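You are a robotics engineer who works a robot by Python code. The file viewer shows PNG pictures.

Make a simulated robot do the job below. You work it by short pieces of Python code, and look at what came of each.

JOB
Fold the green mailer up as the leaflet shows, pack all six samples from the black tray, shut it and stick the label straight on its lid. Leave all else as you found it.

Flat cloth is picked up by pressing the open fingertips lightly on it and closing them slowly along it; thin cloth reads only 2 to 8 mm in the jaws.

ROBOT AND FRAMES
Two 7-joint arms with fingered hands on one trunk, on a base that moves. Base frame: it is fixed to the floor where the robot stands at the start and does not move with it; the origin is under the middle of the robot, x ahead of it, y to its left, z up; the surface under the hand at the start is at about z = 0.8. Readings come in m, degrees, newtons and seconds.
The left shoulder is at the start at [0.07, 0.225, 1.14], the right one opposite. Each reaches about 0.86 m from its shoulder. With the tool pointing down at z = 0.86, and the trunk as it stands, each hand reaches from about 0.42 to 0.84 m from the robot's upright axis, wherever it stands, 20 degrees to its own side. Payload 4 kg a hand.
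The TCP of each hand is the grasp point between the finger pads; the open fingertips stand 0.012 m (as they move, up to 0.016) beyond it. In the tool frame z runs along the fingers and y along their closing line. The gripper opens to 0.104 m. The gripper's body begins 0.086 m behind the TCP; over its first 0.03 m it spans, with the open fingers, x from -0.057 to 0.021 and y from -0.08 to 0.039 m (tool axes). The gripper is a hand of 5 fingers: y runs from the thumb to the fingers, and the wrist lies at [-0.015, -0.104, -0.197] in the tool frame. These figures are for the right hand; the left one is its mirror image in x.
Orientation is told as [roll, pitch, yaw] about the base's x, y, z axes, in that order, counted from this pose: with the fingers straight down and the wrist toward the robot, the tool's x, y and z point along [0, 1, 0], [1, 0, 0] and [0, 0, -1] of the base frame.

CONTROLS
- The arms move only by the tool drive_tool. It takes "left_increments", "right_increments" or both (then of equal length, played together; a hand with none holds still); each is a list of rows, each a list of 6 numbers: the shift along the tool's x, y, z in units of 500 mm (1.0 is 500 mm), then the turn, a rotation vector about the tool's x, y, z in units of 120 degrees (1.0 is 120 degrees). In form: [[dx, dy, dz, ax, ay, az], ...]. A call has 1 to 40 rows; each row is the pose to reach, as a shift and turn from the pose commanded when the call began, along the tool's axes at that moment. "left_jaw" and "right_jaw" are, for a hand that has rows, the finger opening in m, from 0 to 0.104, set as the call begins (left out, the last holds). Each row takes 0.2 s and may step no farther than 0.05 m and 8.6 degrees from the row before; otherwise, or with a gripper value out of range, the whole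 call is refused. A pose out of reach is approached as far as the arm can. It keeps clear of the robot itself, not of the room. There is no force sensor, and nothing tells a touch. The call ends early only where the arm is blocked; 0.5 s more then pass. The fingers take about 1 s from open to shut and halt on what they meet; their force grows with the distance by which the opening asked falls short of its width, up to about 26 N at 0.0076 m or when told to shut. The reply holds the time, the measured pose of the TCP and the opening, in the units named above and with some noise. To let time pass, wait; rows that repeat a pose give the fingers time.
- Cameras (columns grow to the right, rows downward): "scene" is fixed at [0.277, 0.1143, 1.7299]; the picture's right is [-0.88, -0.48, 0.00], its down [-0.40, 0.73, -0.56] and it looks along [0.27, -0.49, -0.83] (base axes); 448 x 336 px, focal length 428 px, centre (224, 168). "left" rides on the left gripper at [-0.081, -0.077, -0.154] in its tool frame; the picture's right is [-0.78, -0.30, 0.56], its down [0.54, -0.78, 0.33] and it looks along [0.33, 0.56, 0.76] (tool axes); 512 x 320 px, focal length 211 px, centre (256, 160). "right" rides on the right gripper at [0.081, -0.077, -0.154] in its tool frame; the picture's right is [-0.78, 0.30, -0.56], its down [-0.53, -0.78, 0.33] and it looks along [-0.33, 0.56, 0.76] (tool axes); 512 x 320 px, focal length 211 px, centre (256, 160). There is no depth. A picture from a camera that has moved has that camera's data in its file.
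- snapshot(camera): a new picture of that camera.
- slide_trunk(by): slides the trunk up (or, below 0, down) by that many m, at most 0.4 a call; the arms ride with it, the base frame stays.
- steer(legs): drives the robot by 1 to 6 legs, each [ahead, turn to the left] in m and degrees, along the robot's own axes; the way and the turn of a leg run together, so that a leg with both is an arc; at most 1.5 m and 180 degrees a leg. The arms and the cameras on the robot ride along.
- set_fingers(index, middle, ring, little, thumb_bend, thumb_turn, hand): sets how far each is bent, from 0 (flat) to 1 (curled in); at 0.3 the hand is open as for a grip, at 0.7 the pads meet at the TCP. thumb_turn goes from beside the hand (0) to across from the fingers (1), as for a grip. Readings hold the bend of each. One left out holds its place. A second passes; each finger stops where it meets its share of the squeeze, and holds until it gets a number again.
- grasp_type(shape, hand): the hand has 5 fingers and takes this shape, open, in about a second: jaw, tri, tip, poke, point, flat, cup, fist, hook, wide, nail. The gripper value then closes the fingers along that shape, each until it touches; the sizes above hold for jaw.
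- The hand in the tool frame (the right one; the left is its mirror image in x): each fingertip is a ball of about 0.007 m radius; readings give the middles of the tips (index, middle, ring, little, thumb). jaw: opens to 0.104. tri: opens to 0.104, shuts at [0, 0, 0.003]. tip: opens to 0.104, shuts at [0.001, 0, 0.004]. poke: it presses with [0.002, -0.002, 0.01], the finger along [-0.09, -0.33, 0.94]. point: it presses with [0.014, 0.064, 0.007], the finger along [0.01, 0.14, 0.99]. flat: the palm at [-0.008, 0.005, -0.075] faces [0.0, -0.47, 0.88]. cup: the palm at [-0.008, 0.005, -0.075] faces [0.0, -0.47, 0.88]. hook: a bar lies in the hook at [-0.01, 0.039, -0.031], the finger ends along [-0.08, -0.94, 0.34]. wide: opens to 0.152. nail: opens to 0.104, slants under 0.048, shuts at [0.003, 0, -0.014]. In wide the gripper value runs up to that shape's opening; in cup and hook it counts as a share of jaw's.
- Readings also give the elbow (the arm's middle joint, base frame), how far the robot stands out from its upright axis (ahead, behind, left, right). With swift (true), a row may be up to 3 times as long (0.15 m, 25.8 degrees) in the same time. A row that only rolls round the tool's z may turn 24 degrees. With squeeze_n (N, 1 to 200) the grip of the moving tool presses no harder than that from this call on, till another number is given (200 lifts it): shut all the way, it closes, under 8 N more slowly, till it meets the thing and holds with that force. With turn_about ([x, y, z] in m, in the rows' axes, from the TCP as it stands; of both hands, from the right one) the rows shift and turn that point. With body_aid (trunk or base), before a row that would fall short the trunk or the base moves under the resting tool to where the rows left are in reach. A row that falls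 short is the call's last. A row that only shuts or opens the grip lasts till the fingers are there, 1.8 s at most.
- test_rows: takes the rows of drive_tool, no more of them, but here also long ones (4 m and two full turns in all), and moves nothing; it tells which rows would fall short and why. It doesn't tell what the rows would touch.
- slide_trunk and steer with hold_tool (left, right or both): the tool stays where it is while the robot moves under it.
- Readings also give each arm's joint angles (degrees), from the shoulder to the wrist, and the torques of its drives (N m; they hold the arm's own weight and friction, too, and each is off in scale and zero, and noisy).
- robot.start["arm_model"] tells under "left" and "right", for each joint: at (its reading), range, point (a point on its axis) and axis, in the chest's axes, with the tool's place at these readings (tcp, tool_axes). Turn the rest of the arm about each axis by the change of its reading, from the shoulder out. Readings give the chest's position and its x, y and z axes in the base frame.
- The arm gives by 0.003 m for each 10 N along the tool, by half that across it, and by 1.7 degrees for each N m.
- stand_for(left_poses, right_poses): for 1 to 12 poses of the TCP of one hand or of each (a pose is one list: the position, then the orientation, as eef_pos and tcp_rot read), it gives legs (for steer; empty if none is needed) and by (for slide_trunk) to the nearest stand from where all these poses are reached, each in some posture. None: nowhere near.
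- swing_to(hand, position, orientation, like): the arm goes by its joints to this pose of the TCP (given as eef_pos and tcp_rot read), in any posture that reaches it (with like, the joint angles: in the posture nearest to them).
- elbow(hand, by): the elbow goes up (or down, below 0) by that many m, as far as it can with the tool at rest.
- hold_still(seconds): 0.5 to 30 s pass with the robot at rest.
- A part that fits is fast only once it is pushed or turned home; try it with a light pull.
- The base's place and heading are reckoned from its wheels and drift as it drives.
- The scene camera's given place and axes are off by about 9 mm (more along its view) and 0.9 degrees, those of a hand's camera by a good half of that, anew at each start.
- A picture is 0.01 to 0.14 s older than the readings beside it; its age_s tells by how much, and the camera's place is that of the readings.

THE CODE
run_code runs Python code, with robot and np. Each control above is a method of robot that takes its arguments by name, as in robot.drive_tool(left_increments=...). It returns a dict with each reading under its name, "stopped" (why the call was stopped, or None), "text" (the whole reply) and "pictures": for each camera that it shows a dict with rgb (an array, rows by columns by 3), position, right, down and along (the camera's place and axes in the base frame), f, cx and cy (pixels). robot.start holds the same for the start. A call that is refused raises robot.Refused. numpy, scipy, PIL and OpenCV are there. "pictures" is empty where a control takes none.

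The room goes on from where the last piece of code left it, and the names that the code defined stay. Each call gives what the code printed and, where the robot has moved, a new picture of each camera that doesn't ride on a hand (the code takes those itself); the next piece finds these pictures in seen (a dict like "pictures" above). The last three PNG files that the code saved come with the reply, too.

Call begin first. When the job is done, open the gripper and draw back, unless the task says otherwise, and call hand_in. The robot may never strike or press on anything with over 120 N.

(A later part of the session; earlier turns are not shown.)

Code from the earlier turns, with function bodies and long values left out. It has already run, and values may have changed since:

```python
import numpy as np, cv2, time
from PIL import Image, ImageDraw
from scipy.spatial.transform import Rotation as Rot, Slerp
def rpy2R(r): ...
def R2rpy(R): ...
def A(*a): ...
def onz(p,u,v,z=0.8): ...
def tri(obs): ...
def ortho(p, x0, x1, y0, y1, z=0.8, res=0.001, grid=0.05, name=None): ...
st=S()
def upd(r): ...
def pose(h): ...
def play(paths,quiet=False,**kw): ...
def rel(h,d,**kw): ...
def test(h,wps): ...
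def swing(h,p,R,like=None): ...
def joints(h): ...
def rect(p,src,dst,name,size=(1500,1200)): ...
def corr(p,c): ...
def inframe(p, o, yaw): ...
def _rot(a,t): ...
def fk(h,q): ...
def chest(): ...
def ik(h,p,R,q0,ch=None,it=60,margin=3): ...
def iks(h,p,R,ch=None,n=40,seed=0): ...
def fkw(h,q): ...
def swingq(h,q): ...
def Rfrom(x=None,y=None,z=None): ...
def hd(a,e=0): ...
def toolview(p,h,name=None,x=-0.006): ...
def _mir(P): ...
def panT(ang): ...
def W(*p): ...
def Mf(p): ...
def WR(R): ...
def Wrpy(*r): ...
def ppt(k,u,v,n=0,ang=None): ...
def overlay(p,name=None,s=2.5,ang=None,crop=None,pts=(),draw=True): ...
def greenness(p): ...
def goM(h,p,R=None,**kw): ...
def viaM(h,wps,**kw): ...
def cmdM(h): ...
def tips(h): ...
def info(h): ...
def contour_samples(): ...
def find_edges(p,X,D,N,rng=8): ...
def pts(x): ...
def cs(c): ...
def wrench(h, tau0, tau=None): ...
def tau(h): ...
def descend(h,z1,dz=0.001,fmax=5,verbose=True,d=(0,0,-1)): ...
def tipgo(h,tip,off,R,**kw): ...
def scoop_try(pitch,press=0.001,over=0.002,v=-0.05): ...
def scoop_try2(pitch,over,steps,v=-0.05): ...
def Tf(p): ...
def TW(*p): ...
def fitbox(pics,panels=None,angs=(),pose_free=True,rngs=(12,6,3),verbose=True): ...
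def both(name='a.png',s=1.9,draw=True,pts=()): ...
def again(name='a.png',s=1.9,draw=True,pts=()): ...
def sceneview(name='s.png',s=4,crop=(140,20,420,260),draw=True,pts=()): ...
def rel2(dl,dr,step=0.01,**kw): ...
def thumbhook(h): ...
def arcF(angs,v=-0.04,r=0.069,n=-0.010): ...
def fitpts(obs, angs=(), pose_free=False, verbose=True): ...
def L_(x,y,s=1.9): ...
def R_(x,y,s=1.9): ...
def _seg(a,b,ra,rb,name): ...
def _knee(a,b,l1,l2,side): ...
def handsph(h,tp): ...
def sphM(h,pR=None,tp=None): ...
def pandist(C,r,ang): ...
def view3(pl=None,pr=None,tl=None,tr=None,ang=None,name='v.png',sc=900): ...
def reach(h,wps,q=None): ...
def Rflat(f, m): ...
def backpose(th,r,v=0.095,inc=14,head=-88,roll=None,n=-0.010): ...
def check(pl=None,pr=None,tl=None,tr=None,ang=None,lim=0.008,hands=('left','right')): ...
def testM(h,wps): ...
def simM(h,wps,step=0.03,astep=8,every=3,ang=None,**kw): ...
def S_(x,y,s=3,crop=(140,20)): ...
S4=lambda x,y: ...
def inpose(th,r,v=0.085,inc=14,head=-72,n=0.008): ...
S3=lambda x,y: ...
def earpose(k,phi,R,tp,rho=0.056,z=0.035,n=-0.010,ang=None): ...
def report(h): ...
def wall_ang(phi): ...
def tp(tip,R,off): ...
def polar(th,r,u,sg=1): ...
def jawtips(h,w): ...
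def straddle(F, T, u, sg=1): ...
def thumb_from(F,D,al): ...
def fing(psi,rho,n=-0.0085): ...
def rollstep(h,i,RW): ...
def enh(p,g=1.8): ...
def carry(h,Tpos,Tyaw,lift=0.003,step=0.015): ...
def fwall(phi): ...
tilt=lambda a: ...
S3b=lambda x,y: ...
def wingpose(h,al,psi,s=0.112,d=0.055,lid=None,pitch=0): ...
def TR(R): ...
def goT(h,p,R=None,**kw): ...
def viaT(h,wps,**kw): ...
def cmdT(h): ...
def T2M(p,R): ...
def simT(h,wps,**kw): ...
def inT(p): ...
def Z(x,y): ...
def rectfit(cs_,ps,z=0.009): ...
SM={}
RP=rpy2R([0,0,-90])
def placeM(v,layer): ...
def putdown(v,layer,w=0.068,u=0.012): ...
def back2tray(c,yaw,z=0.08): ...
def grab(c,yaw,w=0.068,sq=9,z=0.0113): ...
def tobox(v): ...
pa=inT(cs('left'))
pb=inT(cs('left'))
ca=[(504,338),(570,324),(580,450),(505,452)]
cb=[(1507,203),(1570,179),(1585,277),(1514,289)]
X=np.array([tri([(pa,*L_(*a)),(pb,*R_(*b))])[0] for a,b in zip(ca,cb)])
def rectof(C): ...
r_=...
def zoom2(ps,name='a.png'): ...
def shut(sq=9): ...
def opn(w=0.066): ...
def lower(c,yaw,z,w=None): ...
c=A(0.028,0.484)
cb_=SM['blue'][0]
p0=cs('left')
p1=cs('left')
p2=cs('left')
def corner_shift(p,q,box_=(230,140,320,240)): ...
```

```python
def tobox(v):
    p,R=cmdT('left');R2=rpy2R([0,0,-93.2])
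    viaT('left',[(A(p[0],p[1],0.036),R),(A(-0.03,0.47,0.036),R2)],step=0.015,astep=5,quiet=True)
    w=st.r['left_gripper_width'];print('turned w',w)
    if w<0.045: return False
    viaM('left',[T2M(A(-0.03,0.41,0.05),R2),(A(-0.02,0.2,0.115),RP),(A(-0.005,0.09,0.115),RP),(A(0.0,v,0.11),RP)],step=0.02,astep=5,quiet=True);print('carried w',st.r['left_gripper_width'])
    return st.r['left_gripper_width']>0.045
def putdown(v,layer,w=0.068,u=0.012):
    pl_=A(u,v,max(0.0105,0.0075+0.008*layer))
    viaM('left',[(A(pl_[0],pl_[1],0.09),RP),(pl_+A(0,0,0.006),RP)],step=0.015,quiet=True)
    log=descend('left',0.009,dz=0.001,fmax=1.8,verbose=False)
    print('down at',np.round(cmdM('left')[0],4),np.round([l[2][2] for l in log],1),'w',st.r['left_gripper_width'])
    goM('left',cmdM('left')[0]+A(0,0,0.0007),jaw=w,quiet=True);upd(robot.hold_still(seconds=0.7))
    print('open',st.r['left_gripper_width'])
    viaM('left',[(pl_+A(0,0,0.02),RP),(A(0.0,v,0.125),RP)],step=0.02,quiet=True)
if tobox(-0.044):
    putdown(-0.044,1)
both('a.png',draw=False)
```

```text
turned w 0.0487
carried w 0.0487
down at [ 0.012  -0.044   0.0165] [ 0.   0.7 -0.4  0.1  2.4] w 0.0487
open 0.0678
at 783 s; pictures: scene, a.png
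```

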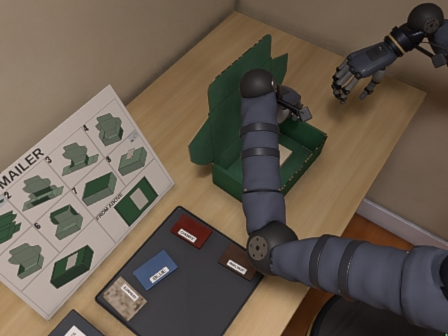

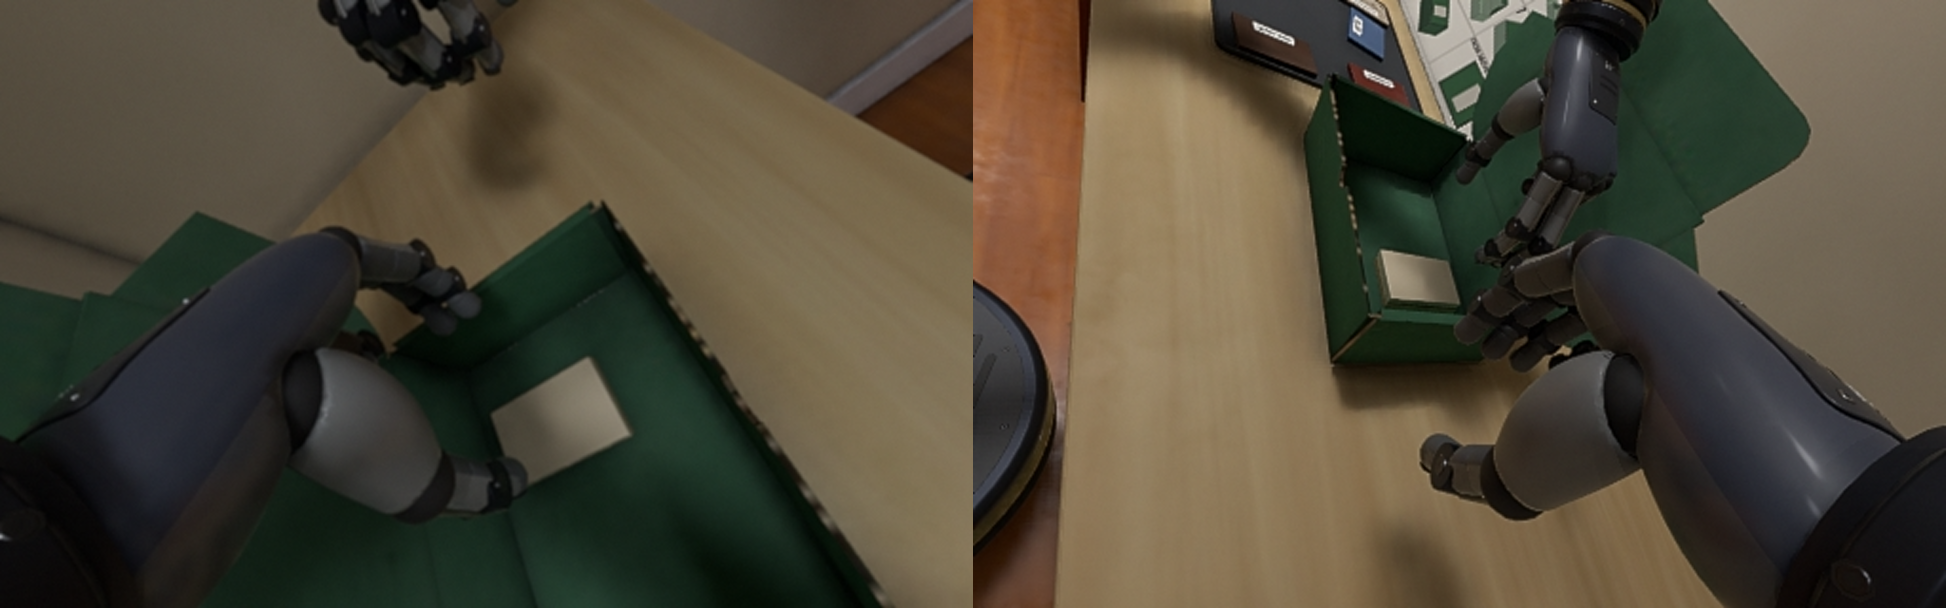

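```python
V=[(A(-0.01,0.2,0.125),RP),T2M(A(-0.02,0.50,0.15),rpy2R([0,0,-50])),T2M(A(-0.02,0.74,0.19),rpy2R([0,0,-20]))]
simM('left',V+[T2M(A(0.0,0.86,0.17),rpy2R([0,-10,-30])),T2M(A(-0.09,0.80,0.12),rpy2R([0,-30,0]))],every=5)
viaM('left',V,step=0.035);dp=[inT(cs('left'))]
goT('left',A(0.0,0.86,0.17),rpy2R([0,-10,-30]));dp.append(inT(cs('left')))
Image.fromarray(np.hstack([overlay(enh(p,1.3),s=1.9,draw=False) for p in dp])).save('a.png')
```

```text
0 [ 53.  19. -43.  84.  72. -84. -38.]  [-0.17  0.43  0.21] LR 98(m1,m1)
5 [ 46.  36. -35.  92.  82. -87. -46.]  [-0.21  0.53  0.22] LR 213(m1,m1)
10 [ 34.  55. -22.  97.  89. -83. -45.]  [-0.28  0.63  0.24] LR 351(m1,m1)
15 [ -6.  78.   9. 102.  96. -63. -29.]  [-0.38  0.7   0.32] LR 510(i1,m1)
20 [-19.  72.  35.  89.  91. -73. -31.]  [-0.4  0.7  0.3] LR 640(cam,i1)
25 [-11.  77.  30.  61. 100. -73. -51.]  [-0.38  0.71  0.33] LR 760(cam,m1)
30 [ 55.  72.  -5.   5.  94. -82. -89.] E [-0.3   0.68  0.35] LR 800(cam,m1)
33 [ 20.  69.  23.   5. 116. -78. -95.] E [-0.34  0.68  0.3 ] LR 731(cam,m1)
left pos [0.533  0.1037 0.9944] rpy [ -0.1   0.  -27.2] err mm [-4.1  2.6  0. ] deg [-0.1  0.   0. ] w 0.0678
left pos [0.5682 0.2112 0.9763] rpy [  0.1  -9.4 -36.4] err mm [-3.8 -6.5  1.9] deg [0.4 0.4 0.8] w 0.0678
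at 790 s; pictures: scene, a.png
```

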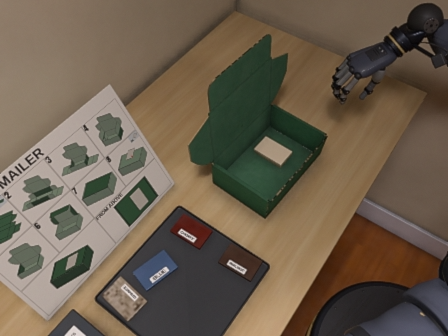

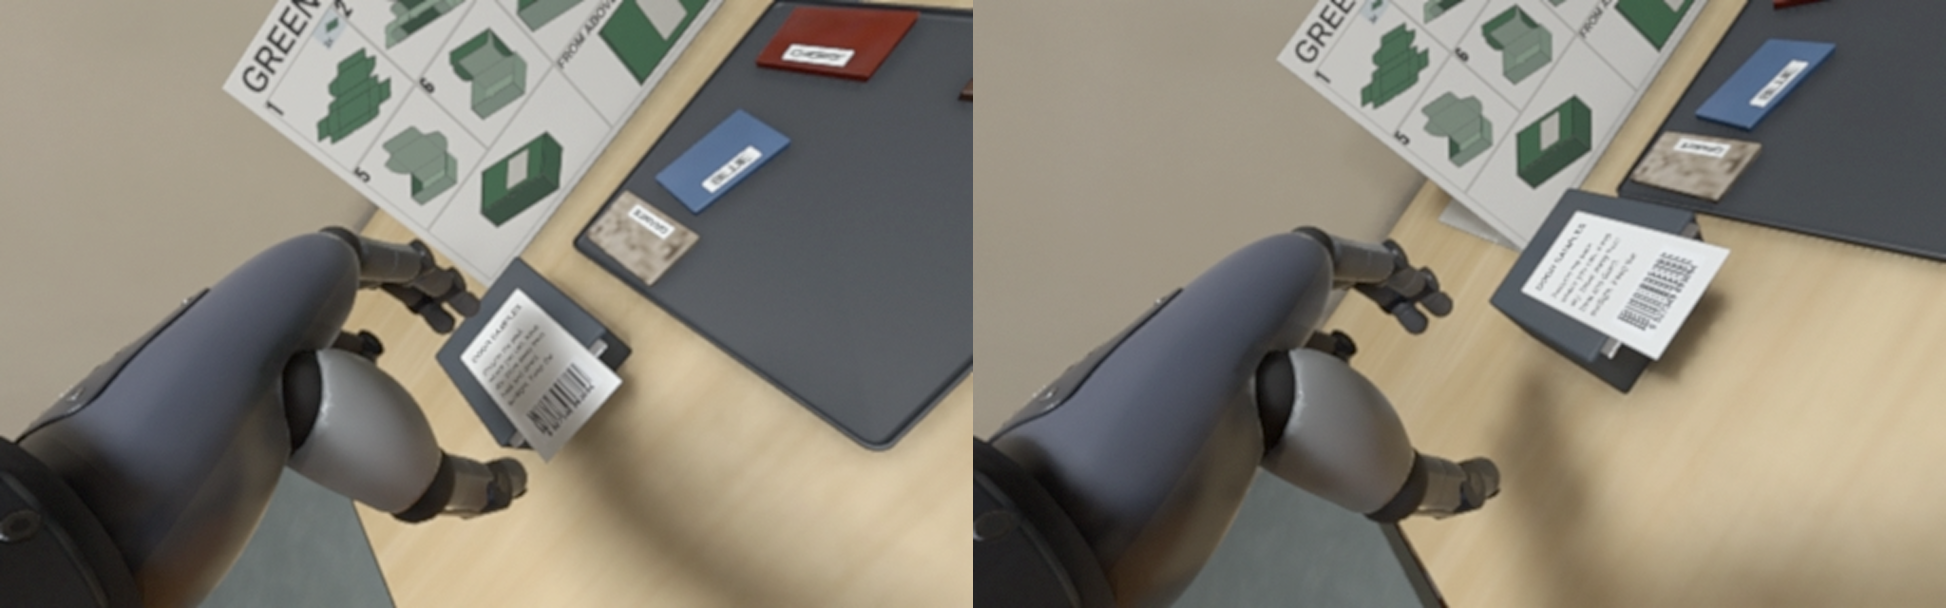

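```python
la=[(519,288),(622,381),(547,461),(460,357)];lb=[(1577,210),(1730,249),(1657,360),(1521,291)]
LAB=np.array([tri([(dp[0],*L_(*a)),(dp[1],*R_(*b))])[0] for a,b in zip(la,lb)]);print(LAB);rectof(LAB)
da=[(520,256),(607,331),(503,447),(436,354)];db=[(1570,188),(1695,211),(1590,362),(1490,301)]
DISP=np.array([tri([(dp[0],*L_(*a)),(dp[1],*R_(*b))])[0] for a,b in zip(da,db)]);print(DISP);rectof(DISP)
print(onz(dp[0],*L_(633,349),-0.003),onz(dp[1],*R_(1624,393),-0.003))
v=(A(-0.07,0.80,0.10),rpy2R([0,-35,-35]))
simT('left',[v],every=2);print(testM('left',[T2M(*v)]))
```

```text
[[ 0.0807  0.7019  0.0747]
 [-0.0335  0.7041  0.0747]
 [-0.0306  0.7802  0.0692]
 [ 0.0829  0.78    0.0739]]
[0.0249 0.7415] -0.6 0.1139 0.0772
[[ 0.1067  0.6804  0.0688]
 [-0.0032  0.6847  0.0756]
 [ 0.0026  0.8007  0.0685]
 [ 0.1115  0.7982  0.0677]]
[0.0544 0.741 ] 87.4 0.1171 0.1095
[ 0.0036  0.682  -0.003 ] [ 0.0045  0.8004 -0.003 ]
0 [ 32.  73.   2.  24. 106. -84. -85.]  [-0.32  0.69  0.32] LR 838(iT,m1)
2 [-10.  67.  32.  39. 126. -80. -90.]  [-0.4   0.69  0.28] LR 807(iT,m1)
3 [-15.  62.  39.  42. 129. -82. -95.]  [-0.41  0.69  0.25] LR 793(iT,m1)
every row is in reach
at 790 s; pictures: scene
```

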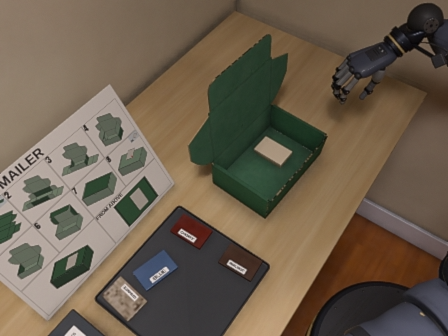

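```python
viaT('left',[(A(-0.08,0.81,0.15),rpy2R([0,-25,-35])),(A(-0.08,0.80,0.10),rpy2R([0,-35,-35]))]);dp.append(inT(cs('left')))
overlay(enh(dp[-1],1.3),'b.png',s=3.6,draw=False)
cb_=SM['blue'][0]
viaT('left',[(A(-0.09,0.74,0.15),rpy2R([0,-15,-30])),(A(-0.02,0.56,0.12),rpy2R([0,0,-17.3])),(A(*cb_,0.06),rpy2R([0,0,-17.3]))],step=0.035)
p=inT(cs('left'));psT=inT(cs('scene'))
ims=[ortho(q,-0.18,0.15,0.32,0.68,z=0.0085,res=0.00057,grid=0.05) for q in (p,dp[0])]
Image.fromarray(np.hstack(ims)).save('o.png')
```

```text
left pos [0.4791 0.1604 0.9041] rpy [  0.1 -34.7 -41.5] err mm [-6.  -7.8 -0.3] deg [0.3 0.2 0.8] w 0.0678
left pos [ 0.5797 -0.1419  0.8653] rpy [  0.2   0.7 -23.6] err mm [ 0.2 -6.5  0.9] deg [0.5 0.6 0.9] w 0.0678
at 795 s; pictures: scene, b.png, o.png
```

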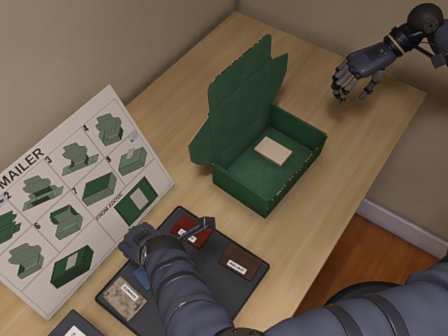

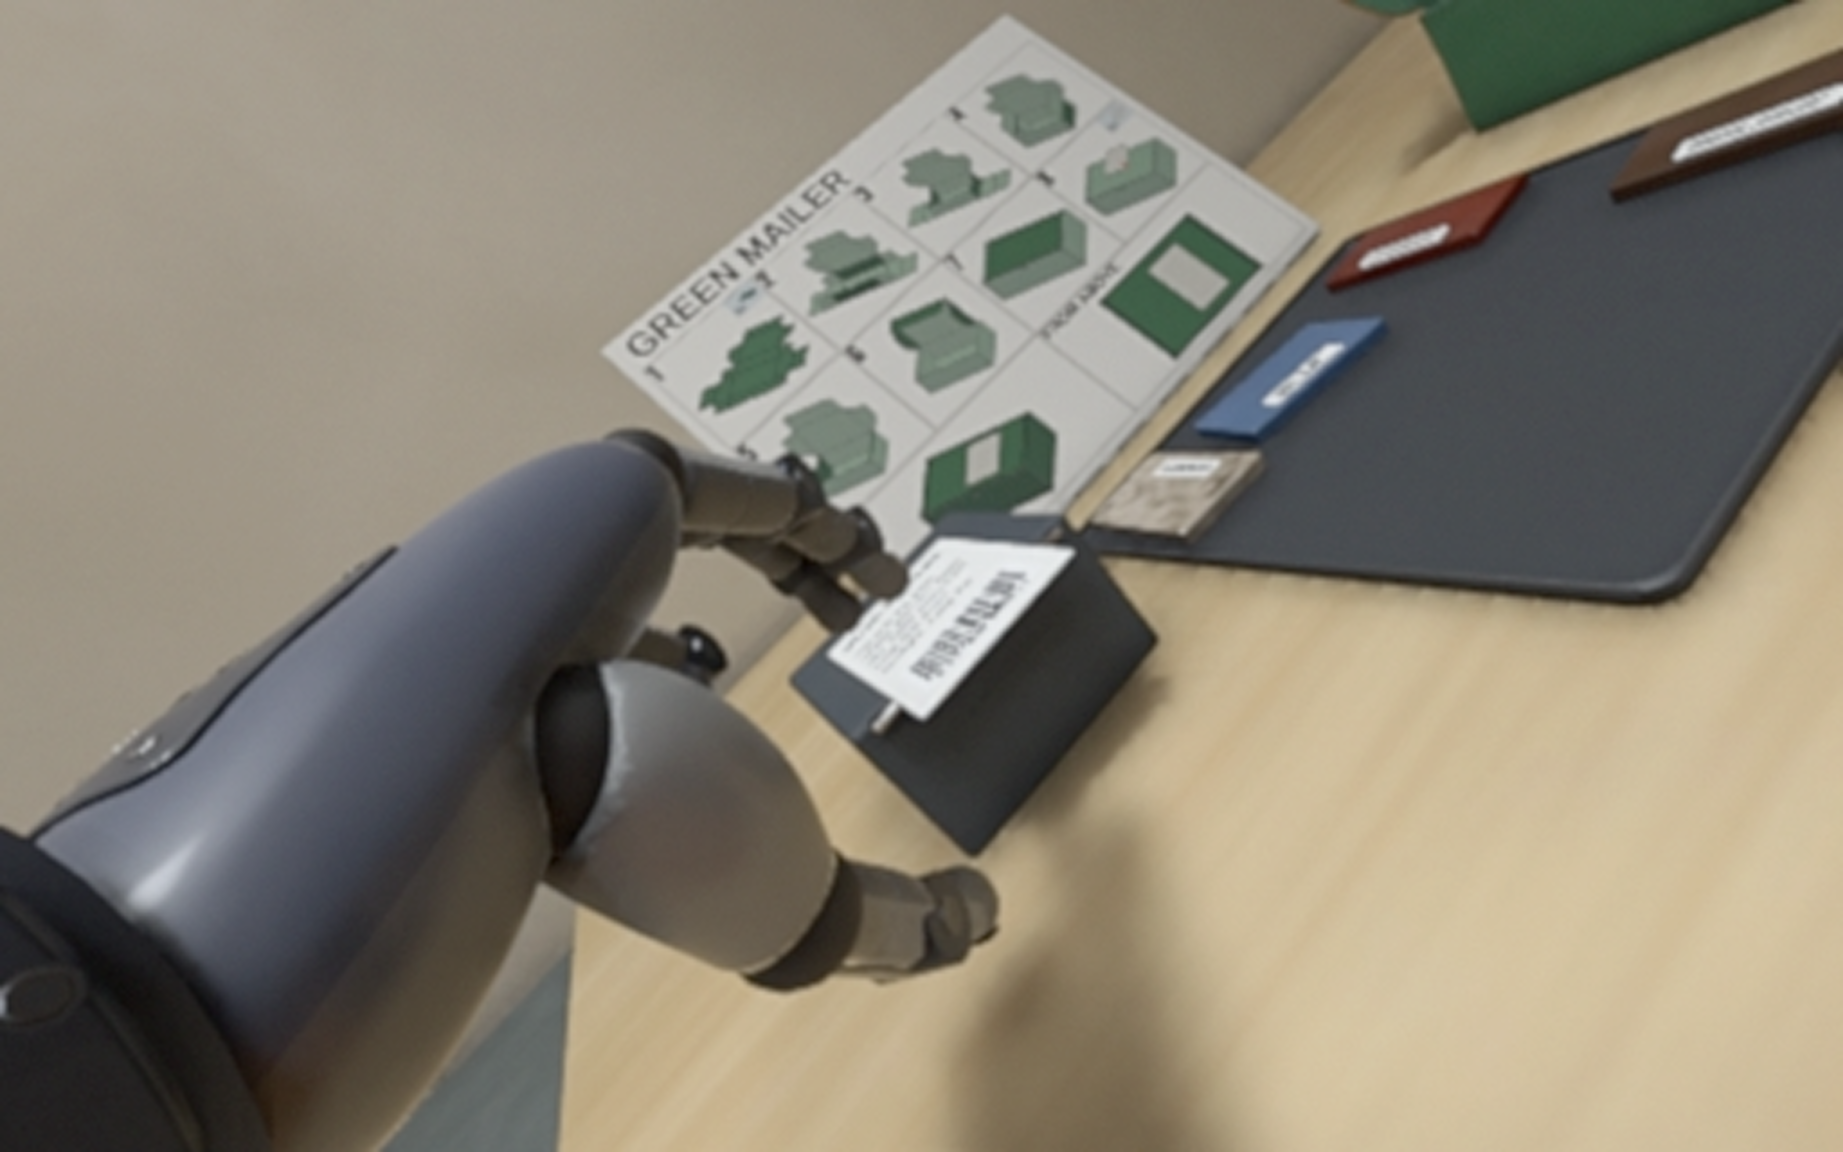

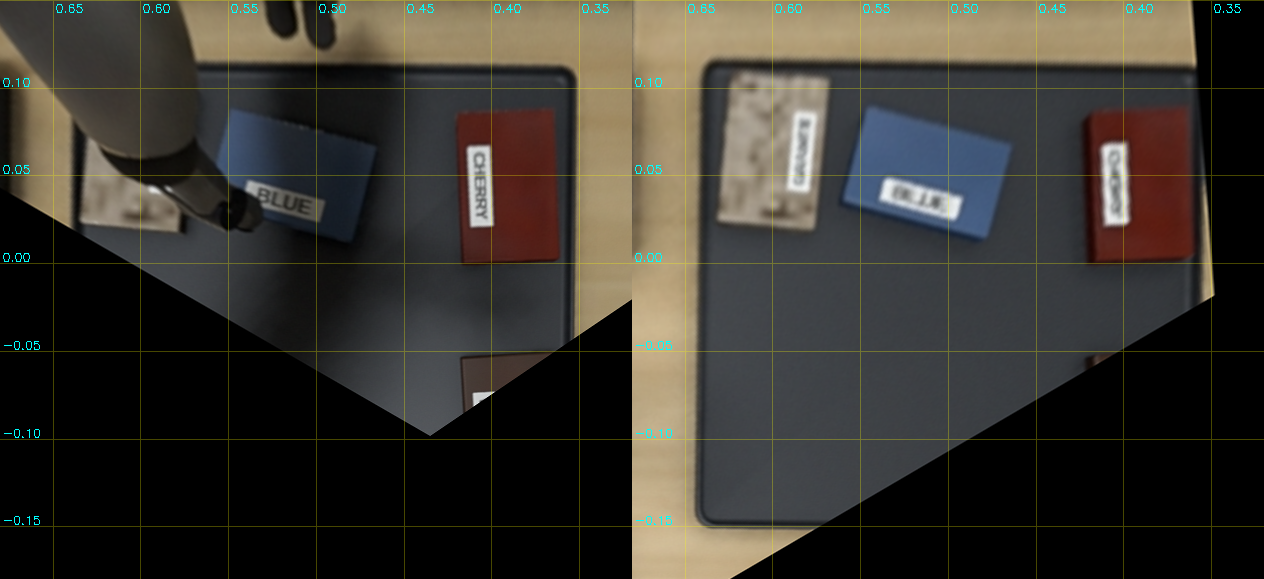

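```python
print(st.r['text'])
report('left');report('right');info('left');info('right')
```

```text
time_s: 795.2
left_eef_pos: [0.5797, -0.1419, 0.8653]
left_tcp_rot: [0.2, 0.7, -23.6]
left_gripper_width: 0.0678
left_shape: tri
left_bend: [0.44, 0.44, 0.95, 0.96, 0.43, 0.99]
left_fingertips: [[-0.0086, 0.0408, 0.0038], [0.0081, 0.041, 0.0039], [0.0253, -0.0068, -0.0554], [0.0366, -0.0086, -0.0615], [0.0005, -0.0413, 0.003]]
left_joint angles: [-58.7, 115.9, 21.7, 96.2, 71.7, -16.8, 40.5]
left_joint torques: [15.28, 8.52, 8.46, -1.94, -0.22, 0.43, -0.06]
left_elbow: [0.2891, 0.043, 1.2601]
right_eef_pos: [0.3476, -0.6877, 0.9629]
right_tcp_rot: [-0.1, -9.9, 47.1]
right_gripper_width: 0.0446
right_shape: jaw
right_bend: [0.53, 0.53, 0.53, 0.53, 0.53, 1.0]
right_fingertips: [[0.0065, 0.0292, 0.0043], [-0.0113, 0.0296, 0.0042], [-0.0272, 0.0293, 0.0], [-0.0432, 0.0322, -0.0112], [0.0001, -0.0311, 0.0034]]
right_joint angles: [29.4, 37.2, -16.9, 113.6, 74.3, -82.8, -25.8]
right_joint torques: [12.46, 3.71, 4.81, 3.69, 0.52, 0.7, -0.19]
right_elbow: [0.006, -0.8525, 0.9766]
left joints allow a turn about the tool's z of: [0.0, -90.0]
trunk travel left (down, up): [-0.693, 0.247]
robot x, y, heading: [-0.0715, -0.3814, -17.9]
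stands out: [0.615, 0.27, 0.591, 0.498]
chest position: [-0.0691, -0.3845, 1.198]
chest axes: [[0.9508, -0.3098, -0.0005], [0.3098, 0.9508, 0.0002], [0.0004, -0.0003, 1.0]]
left pos [ 0.5797 -0.1419  0.8653] rpy [  0.2   0.7 -23.6] err mm [ 0.2 -6.5  0.9] deg [0.5 0.6 0.9] w 0.0678
right pos [ 0.3476 -0.6877  0.9629] rpy [-0.1 -9.9 47.1] err mm [ 1.3 -2.1 -1.5] deg [-0.1 -0.   0.3] w 0.0446
left q [-59. 116.  22.  96.  72. -17.  40.] elbowM [-0.2854  0.5101  0.4557] tcpM [0.0339 0.381  0.0609]
right q [ 29.  37. -17. 114.  74. -83. -26.] elbowM [-0.4012 -0.422   0.1722] tcpM [-0.0952 -0.1979  0.1585]
at 795 s; pictures: none, as the robot has not moved
```

```python
r=upd(robot.elbow(hand='left',by=-0.24));print(r['stopped']);info('left');report('left')
goT('left',A(*cb_,0.05),rpy2R([0,0,-17.3]));info('left')
```

```text
None
left q [-68. 110.  36.  96.  71. -23.  35.] elbowM [-0.2983  0.5266  0.4282] tcpM [0.0338 0.3813 0.0608]
left pos [ 0.5796 -0.1416  0.8652] rpy [  0.3   0.6 -23.6] err mm [ 0.1 -6.2  0.8] deg [0.5 0.4 0.9] w 0.0678
left pos [ 0.578  -0.1414  0.8541] rpy [  0.2   0.6 -23.7] err mm [-1.5 -6.  -0.3] deg [0.4 0.5 0.8] w 0.0678
left q [-68. 112.  33.  95.  69. -20.  38.] elbowM [-0.2918  0.5205  0.4284] tcpM [0.0322 0.3812 0.0497]
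at 797 s; pictures: scene
```

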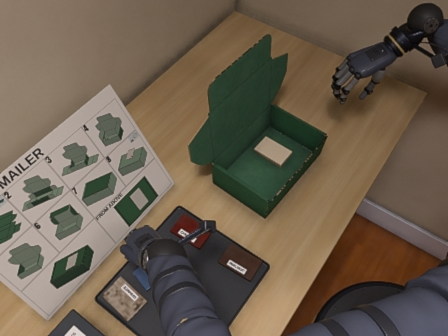

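```python
pT,RT=A(-0.08,0.52,0.18),rpy2R([0,0,-30])
goT('left',pT,RT);q0=joints('left');print(q0)
q1,e,P=ik('left',TW(pT),TR(RT),A(5,58,0,110,70,-70,-5));print(q1,e,Tf(P[3]))
for t in np.linspace(0,1,6):
    p,R,P=fkw('left',q0+(q1-q0)*t);print(np.round(Tf(p),3),np.round(Tf(P[3]),2),np.round(R2rpy(R)))
```

```text
left pos [ 0.4513 -0.1195  0.985 ] rpy [  0.    0.7 -36.3] err mm [ 1.4 -9.9  0.6] deg [0.4 0.6 0.9] w 0.0678
[-28.5  68.6  39.2 122.5  78.1 -70.9   0.3]
[-21.5994  62.8856  37.4539 121.5992  76.9506 -76.7927  -4.3389] 7.383111546411545e-06 [-0.4297  0.6904  0.2578]
[-0.078  0.511  0.18 ] [-0.43  0.7   0.29] [  0.   1. -36.]
[-0.079  0.514  0.18 ] [-0.43  0.7   0.28] [  0.   1. -36.]
[-0.079  0.516  0.18 ] [-0.43  0.7   0.28] [  0.   0. -37.]
[-0.079  0.517  0.18 ] [-0.43  0.7   0.27] [  0.   0. -37.]
[-0.08   0.519  0.18 ] [-0.43  0.69  0.26] [  0.   0. -37.]
[-0.08  0.52  0.18] [-0.43  0.69  0.26] [  0.  -0. -37.]
at 799 s; pictures: scene
```

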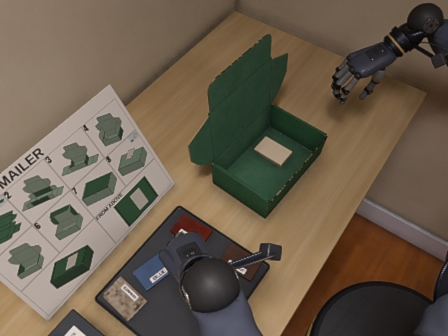

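```python
def resync(h,n=5):
    P=[];Q=[]
    for i in range(n):
        upd(robot.hold_still(seconds=0.5));p,R=pose(h);P.append(p);Q.append(R)
    st.cmd[h]=(np.mean(P,0),Rot.from_matrix(np.array(Q)).mean().as_matrix())
resync('left')
r=upd(robot.elbow(hand='left',by=-0.05));info('left')
goT('left',A(0.0,0.50,0.12),rpy2R([0,0,-60]))
goT('left',A(*cb_,0.05),rpy2R([0,0,-17.3]));info('left')
```

```text
left q [-16.  61.  33. 122.  74. -80.  -2.] elbowM [-0.4482  0.5334  0.2464] tcpM [-0.0962  0.3796  0.1808]
left pos [ 0.527  -0.1368  0.9256] rpy [ -0.3   0.2 -67.6] err mm [0.3 2.7 1.2] deg [ 0.1  0.4 -0.4] w 0.0678
left pos [ 0.579  -0.1347  0.8546] rpy [ -0.1  -0.2 -24.7] err mm [-0.5  0.7  0.2] deg [-0.2 -0.1 -0.2] w 0.0678
left q [ 12.  56.  -8.  95.  56. -61.   2.] elbowM [-0.3679  0.4989  0.2139] tcpM [0.0319 0.388  0.0502]
at 805 s; pictures: scene
```

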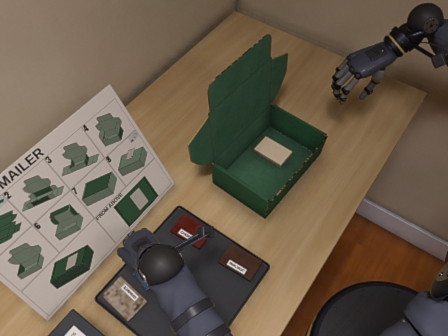

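```python
lower(cb_,-17.3,0.0113,w=0.066);shut(7);p0=cs('left')
SEAT=A(-0.035,0.50)
viaT('left',[(A(*cb_,0.015),None),(A(*SEAT,0.015),rpy2R([0,0,-90])),(A(*SEAT,0.0115),None)],step=0.01,astep=5)
p1=cs('left');opn(0.068)
cc=SM['cherry'][0]+A(0,0.0005)
viaT('left',[(A(*SEAT,0.05),None),(A(cc[0],cc[1]+0.01,0.05),rpy2R([0,0,1]))],jaw=0.098)
print(check(pl=T2M(A(*cc,0.0115),rpy2R([0,0,1])),hands=['left'],lim=0.03))
p2=cs('left');zoom2([p0,p1,p2]);print(np.array(st.r['left_fingertips'])[[0,1,4]])
```

```text
lower F [-0.4  0.3  1. ] [-0.3  0.1  0.5]
shut 0.05
left pos [ 0.4908 -0.1351  0.8161] rpy [ -0.2  -0.2 -97.3] err mm [-1.2 -0.   0.2] deg [-0.2  0.2 -0.1] w 0.0495
left pos [ 0.5562 -0.2437  0.8553] rpy [-0.1  0.  -6.4] err mm [-0.7  0.6  0.9] deg [-0.1  0.  -0.2] w 0.0965
LR 303(cam,m1) | l-table:iT+4 | l-TRAY:i2-7
[[-0.009   0.0556  0.0039]
 [ 0.0079  0.0561  0.0036]
 [-0.0003 -0.0572  0.0021]]
at 819 s; pictures: scene, a.png
```

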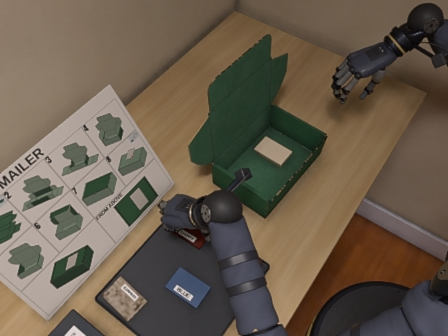

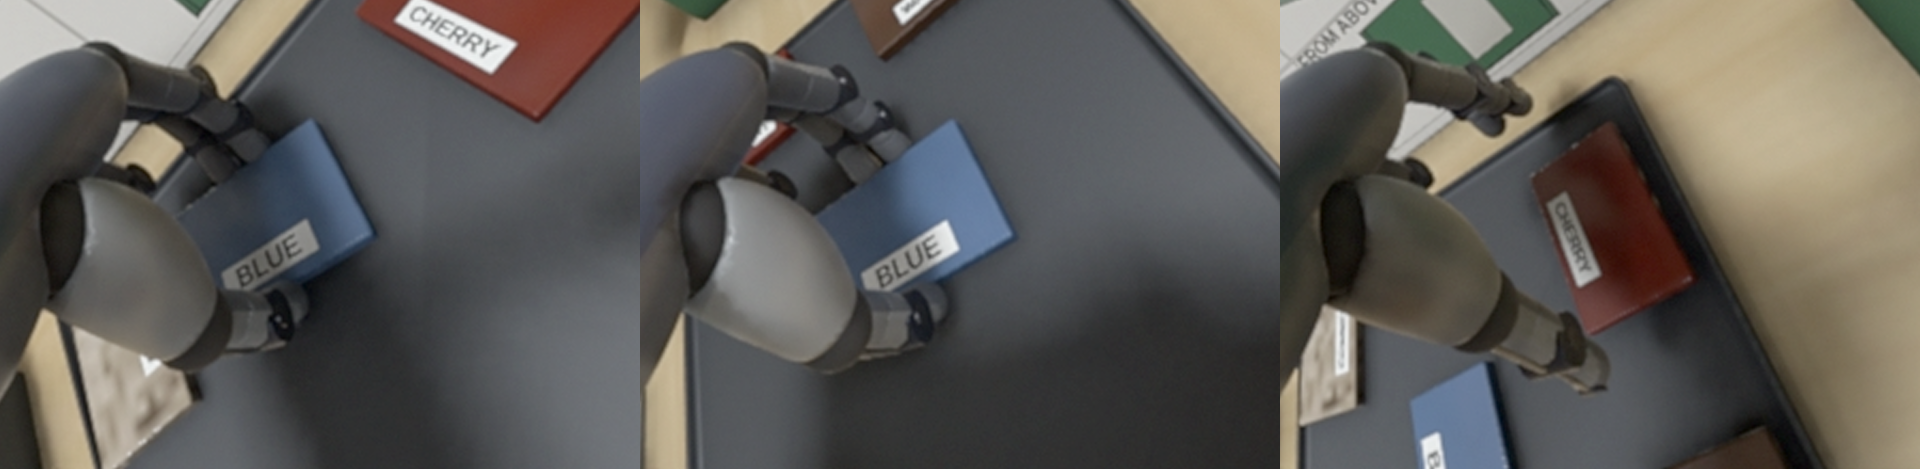

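```python
def lower(c,yaw,z,w=None,pitch=0):
    R=rpy2R([0,pitch,yaw])
    goT('left',A(*c,z+0.012),R,jaw=w,step=0.015,quiet=True);t0=tau('left')
    goT('left',A(*c,z+0.005),R,step=0.004,quiet=True);t1=tau('left');F1=wrench('left',t0)
    if F1[2]>3: print('early touch',F1);return 99
    goT('left',A(*c,z),R,step=0.003,quiet=True);F=wrench('left',t0);print('lower F',np.round(F,1),np.round(F1,1));return F[2]
c=cc+A(-0.0025,0)
f=lower(c,1,0.011,pitch=-0.7);p0=cs('left')
if f<8:
    w=shut(7);p1=cs('left')
    goT('left',A(c[0]-0.005,c[1]+0.008,0.023),step=0.005,quiet=True);print(st.r['left_gripper_width'])
    if st.r['left_gripper_width']>0.075:
        viaT('left',[(A(*SEAT,0.023),rpy2R([0,-0.7,0])),(A(*SEAT,0.0192),None)],step=0.012)
    zoom2([p0,p1,cs('left')])
else: zoom2([p0])
```

```text
lower F [-1.   0.5  1.1] [-1.3  0.5  1.1]
shut 0.0845
0.0845
left pos [ 0.4905 -0.1328  0.8238] rpy [-0.2 -1.  -7.3] err mm [-1.5  2.3  0.2] deg [-0.2 -0.3 -0.1] w 0.0829
at 827 s; pictures: scene, a.png
```

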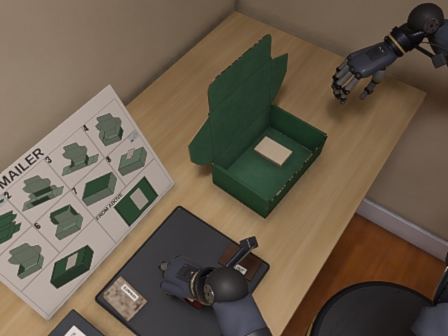

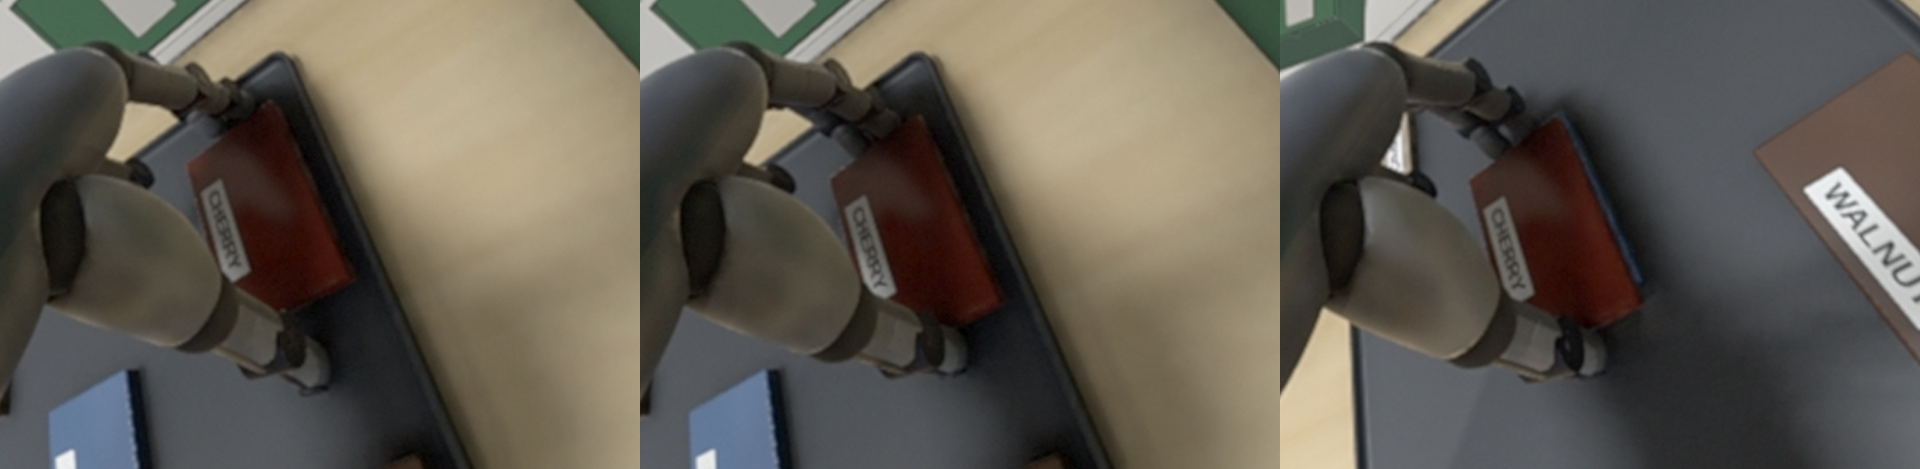

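```python
viaT('left',[(A(*SEAT,0.0205),None),(A(SEAT[0]+0.003,SEAT[1]-0.0025,0.0205),None),(A(SEAT[0]+0.003,SEAT[1]-0.0025,0.0192),None)],step=0.005,quiet=True)
opn(0.1)
def turn2deep():
    viaT('left',[(A(*SEAT,0.045),None)],quiet=True)
    viaT('left',[(A(*SEAT,0.045),rpy2R([0,0,-90]))],jaw=0.07)
    p=inT(cs('left'))
    ims=[ortho(p,SEAT[0]-0.07,SEAT[0]+0.07,SEAT[1]-0.06,SEAT[1]+0.06,z=z,res=0.00025,grid=0.02) for z in (0.0165,0.0085)]
    Image.fromarray(np.hstack(ims)).save('o.png')
turn2deep()
```

```text
left pos [ 0.4922 -0.1335  0.8496] rpy [  0.1   0.  -97.5] err mm [0.2 1.6 0.2] deg [-0.  -0.1 -0.3] w 0.072
at 833 s; pictures: scene, o.png
```

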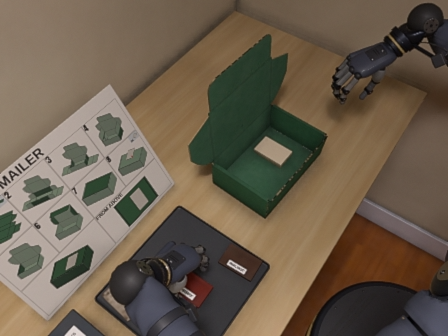

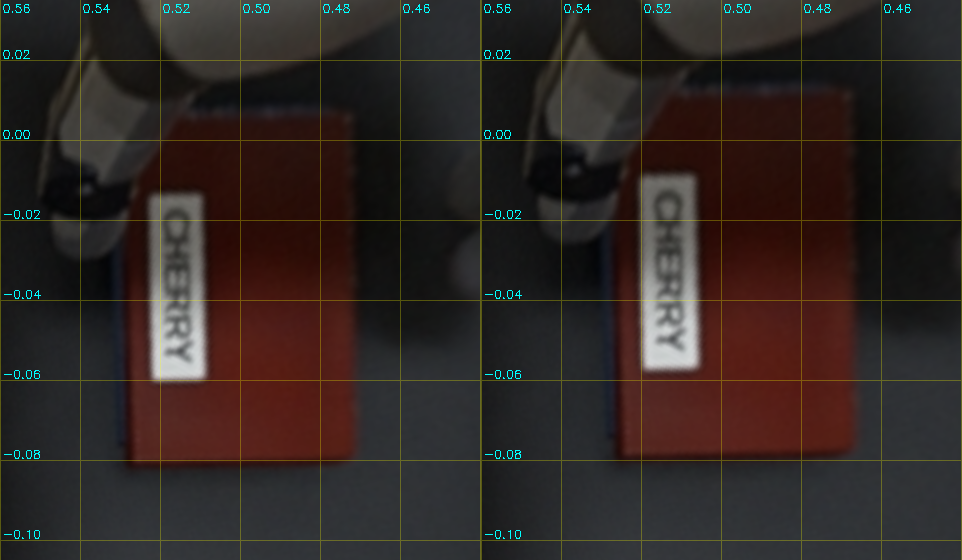

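```python
def deep(c,yaw=-90,sq=9):
    f=lower(c,yaw,0.0158,w=0.07);p0=cs('left')
    if f>5: zoom2([p0]);return False
    shut(sq);p1=cs('left')
    goT('left',A(*c,0.03),step=0.006,quiet=True);upd(robot.hold_still(seconds=1.5));p2=cs('left');zoom2([p0,p1,p2],'b.png');print(st.r['left_gripper_width'])
    return st.r['left_gripper_width']>0.046
def tobox(v):
    R2=rpy2R([0,0,-93.2])
    viaM('left',[T2M(A(-0.03,0.41,0.05),R2),(A(-0.02,0.2,0.115),RP),(A(-0.005,0.09,0.115),RP),(A(0.0,v,0.11),RP)],step=0.02,astep=5,quiet=True);print('carried w',st.r['left_gripper_width'])
    return st.r['left_gripper_width']>0.045
if deep(A(-0.037,0.4985)) and tobox(0.044): putdown(0.044,0)
both('a.png',draw=False)
```

```text
lower F [-0.5  0.8  1.3] [-0.2  0.4  0.9]
shut 0.0493
0.0488
carried w 0.0487
down at [0.012  0.044  0.0085] [ 0.  -1.1 -0.6 -2.6 -2.1 -0.8 -0.6  2.1] w 0.0488
open 0.0685
at 854 s; pictures: scene, b.png, a.png
```

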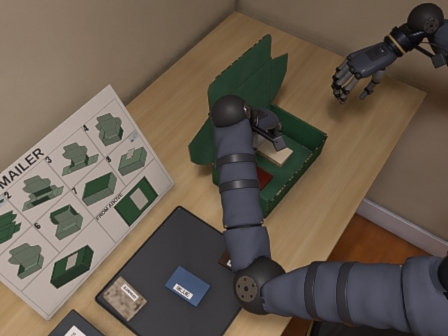

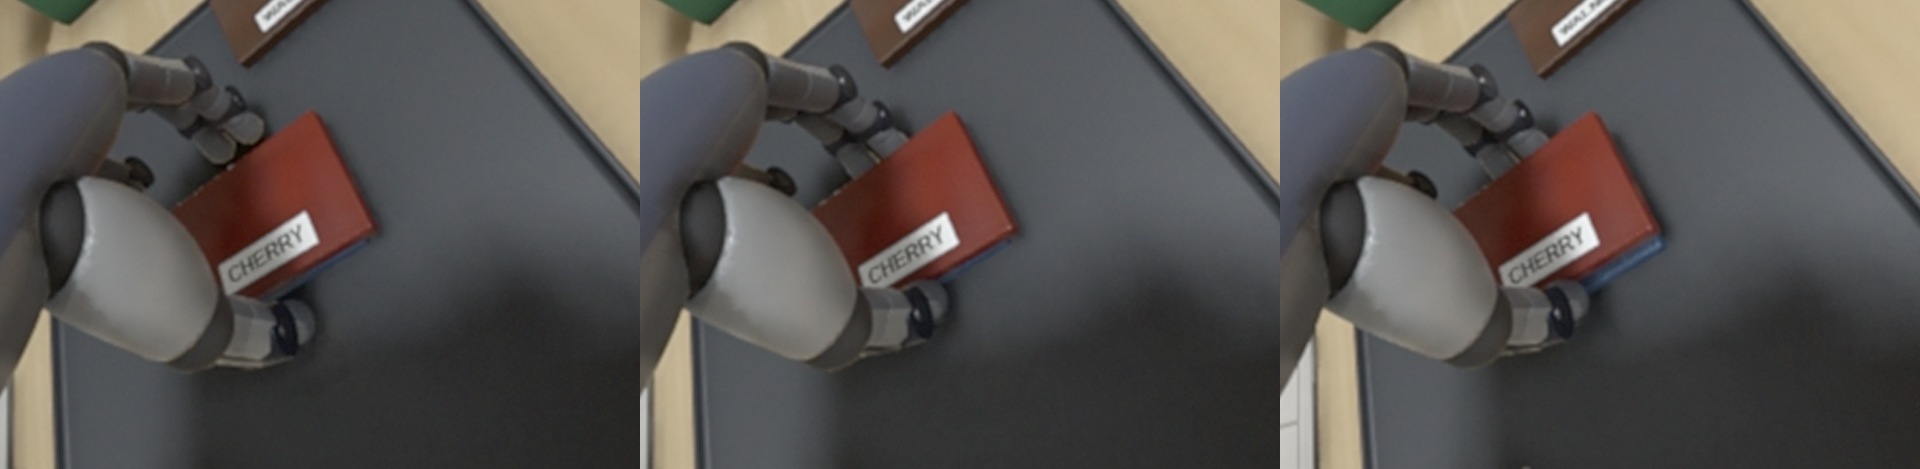

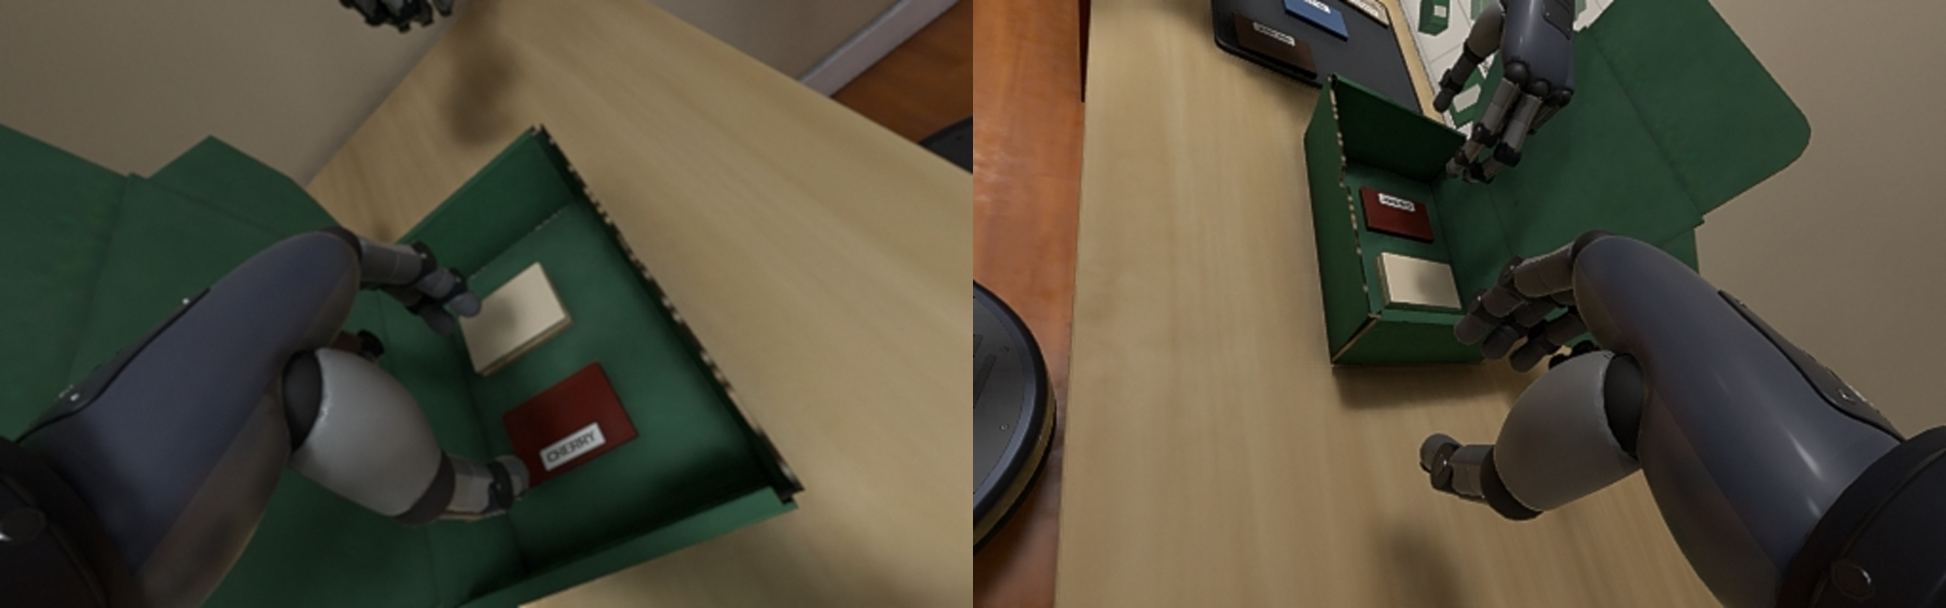

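```python
cw=A(-0.085,0.388)
wps=[(A(-0.02,0.19,0.125),RP),T2M(A(-0.07,0.39,0.11),rpy2R([0,0,-45])),T2M(A(*cw,0.04),rpy2R([0,-0.7,0.6]))]
simM('left',wps,every=5)
viaM('left',wps,step=0.03,astep=8,jaw=0.104)
goT('left',A(*cw,0.023),quiet=True);print(Tf(tips('left'))[[0,1,4]])
p0=cs('left')
log=descend('left',0.009,dz=0.001,fmax=1.8)
print(Tf(tips('left'))[[0,1,4]])
overlay(enh(cs('left'),1.6),'a.png',s=6,crop=(180,100,430,320),draw=False)
```

```text
0 [ 49.  30. -37.  90.  78. -86. -43.]  [-0.2   0.5   0.21] LR 173(m1,m1)
5 [ 37.  48. -27.  99.  86. -85. -46.]  [-0.26  0.6   0.22] LR 291(m1,m1)
10 [ 12.  64. -14. 120.  73. -65.  -8.]  [-0.35  0.67  0.25] LR 359(i1,m1)
15 [ -2.  57. -12. 130.  34. -71.  38.]  [-0.39  0.66  0.21] LR 341(cam,i1)
17 [ -3.  49. -15. 131.  18. -80.  50.]  [-0.39  0.63  0.17] LR 312(cam,m1) | l-TRAY:mT+13
left pos [ 0.4255 -0.2397  0.8441] rpy [-0.5 -0.9 -6.4] err mm [-2.8  0.2 -0.3] deg [-0.5 -0.1  0.2] w 0.0985
[[-0.03    0.3817  0.0218]
 [-0.0276  0.3986  0.0203]
 [-0.146   0.3885  0.0205]]
[-97.1 257.1  22. ] [-2.   0.1 -0.8] [0. 0. 0.]
[-97.1 257.1  21. ] [-2.   0.1  0.1] [ 1.4 -0.1 -1.5]
[-97.1 257.1  20. ] [-0.8  0.7  0.3] [ 0.8 -0.1 -1.4]
[-97.1 257.1  19. ] [-1.4 -0.7  0.5] [ 0.2  0.  -0.5]
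[-97.1 257.1  18. ] [-1.4 -0.7  1.5] [ 0.9 -0.4 -1.1]
[-97.1 257.1  17. ] [-1.4  0.8  0.7] [ 0.2 -0.2 -0.6]
[-97.1 257.1  16. ] [-2.1 -1.2 -0.8] [ 0.4 -0.1 -1. ]
[-97.1 257.1  15. ] [-1.7 -0.   1.2] [ 0.6  0.2 -1.3]
[-97.1 257.1  14. ] [-1.5 -0.1  2.2] [-0.2 -0.1 -0.2]
[[-0.03    0.3803  0.0146]
 [-0.0276  0.3972  0.0131]
 [-0.146   0.3872  0.0133]]
at 863 s; pictures: scene, a.png
```

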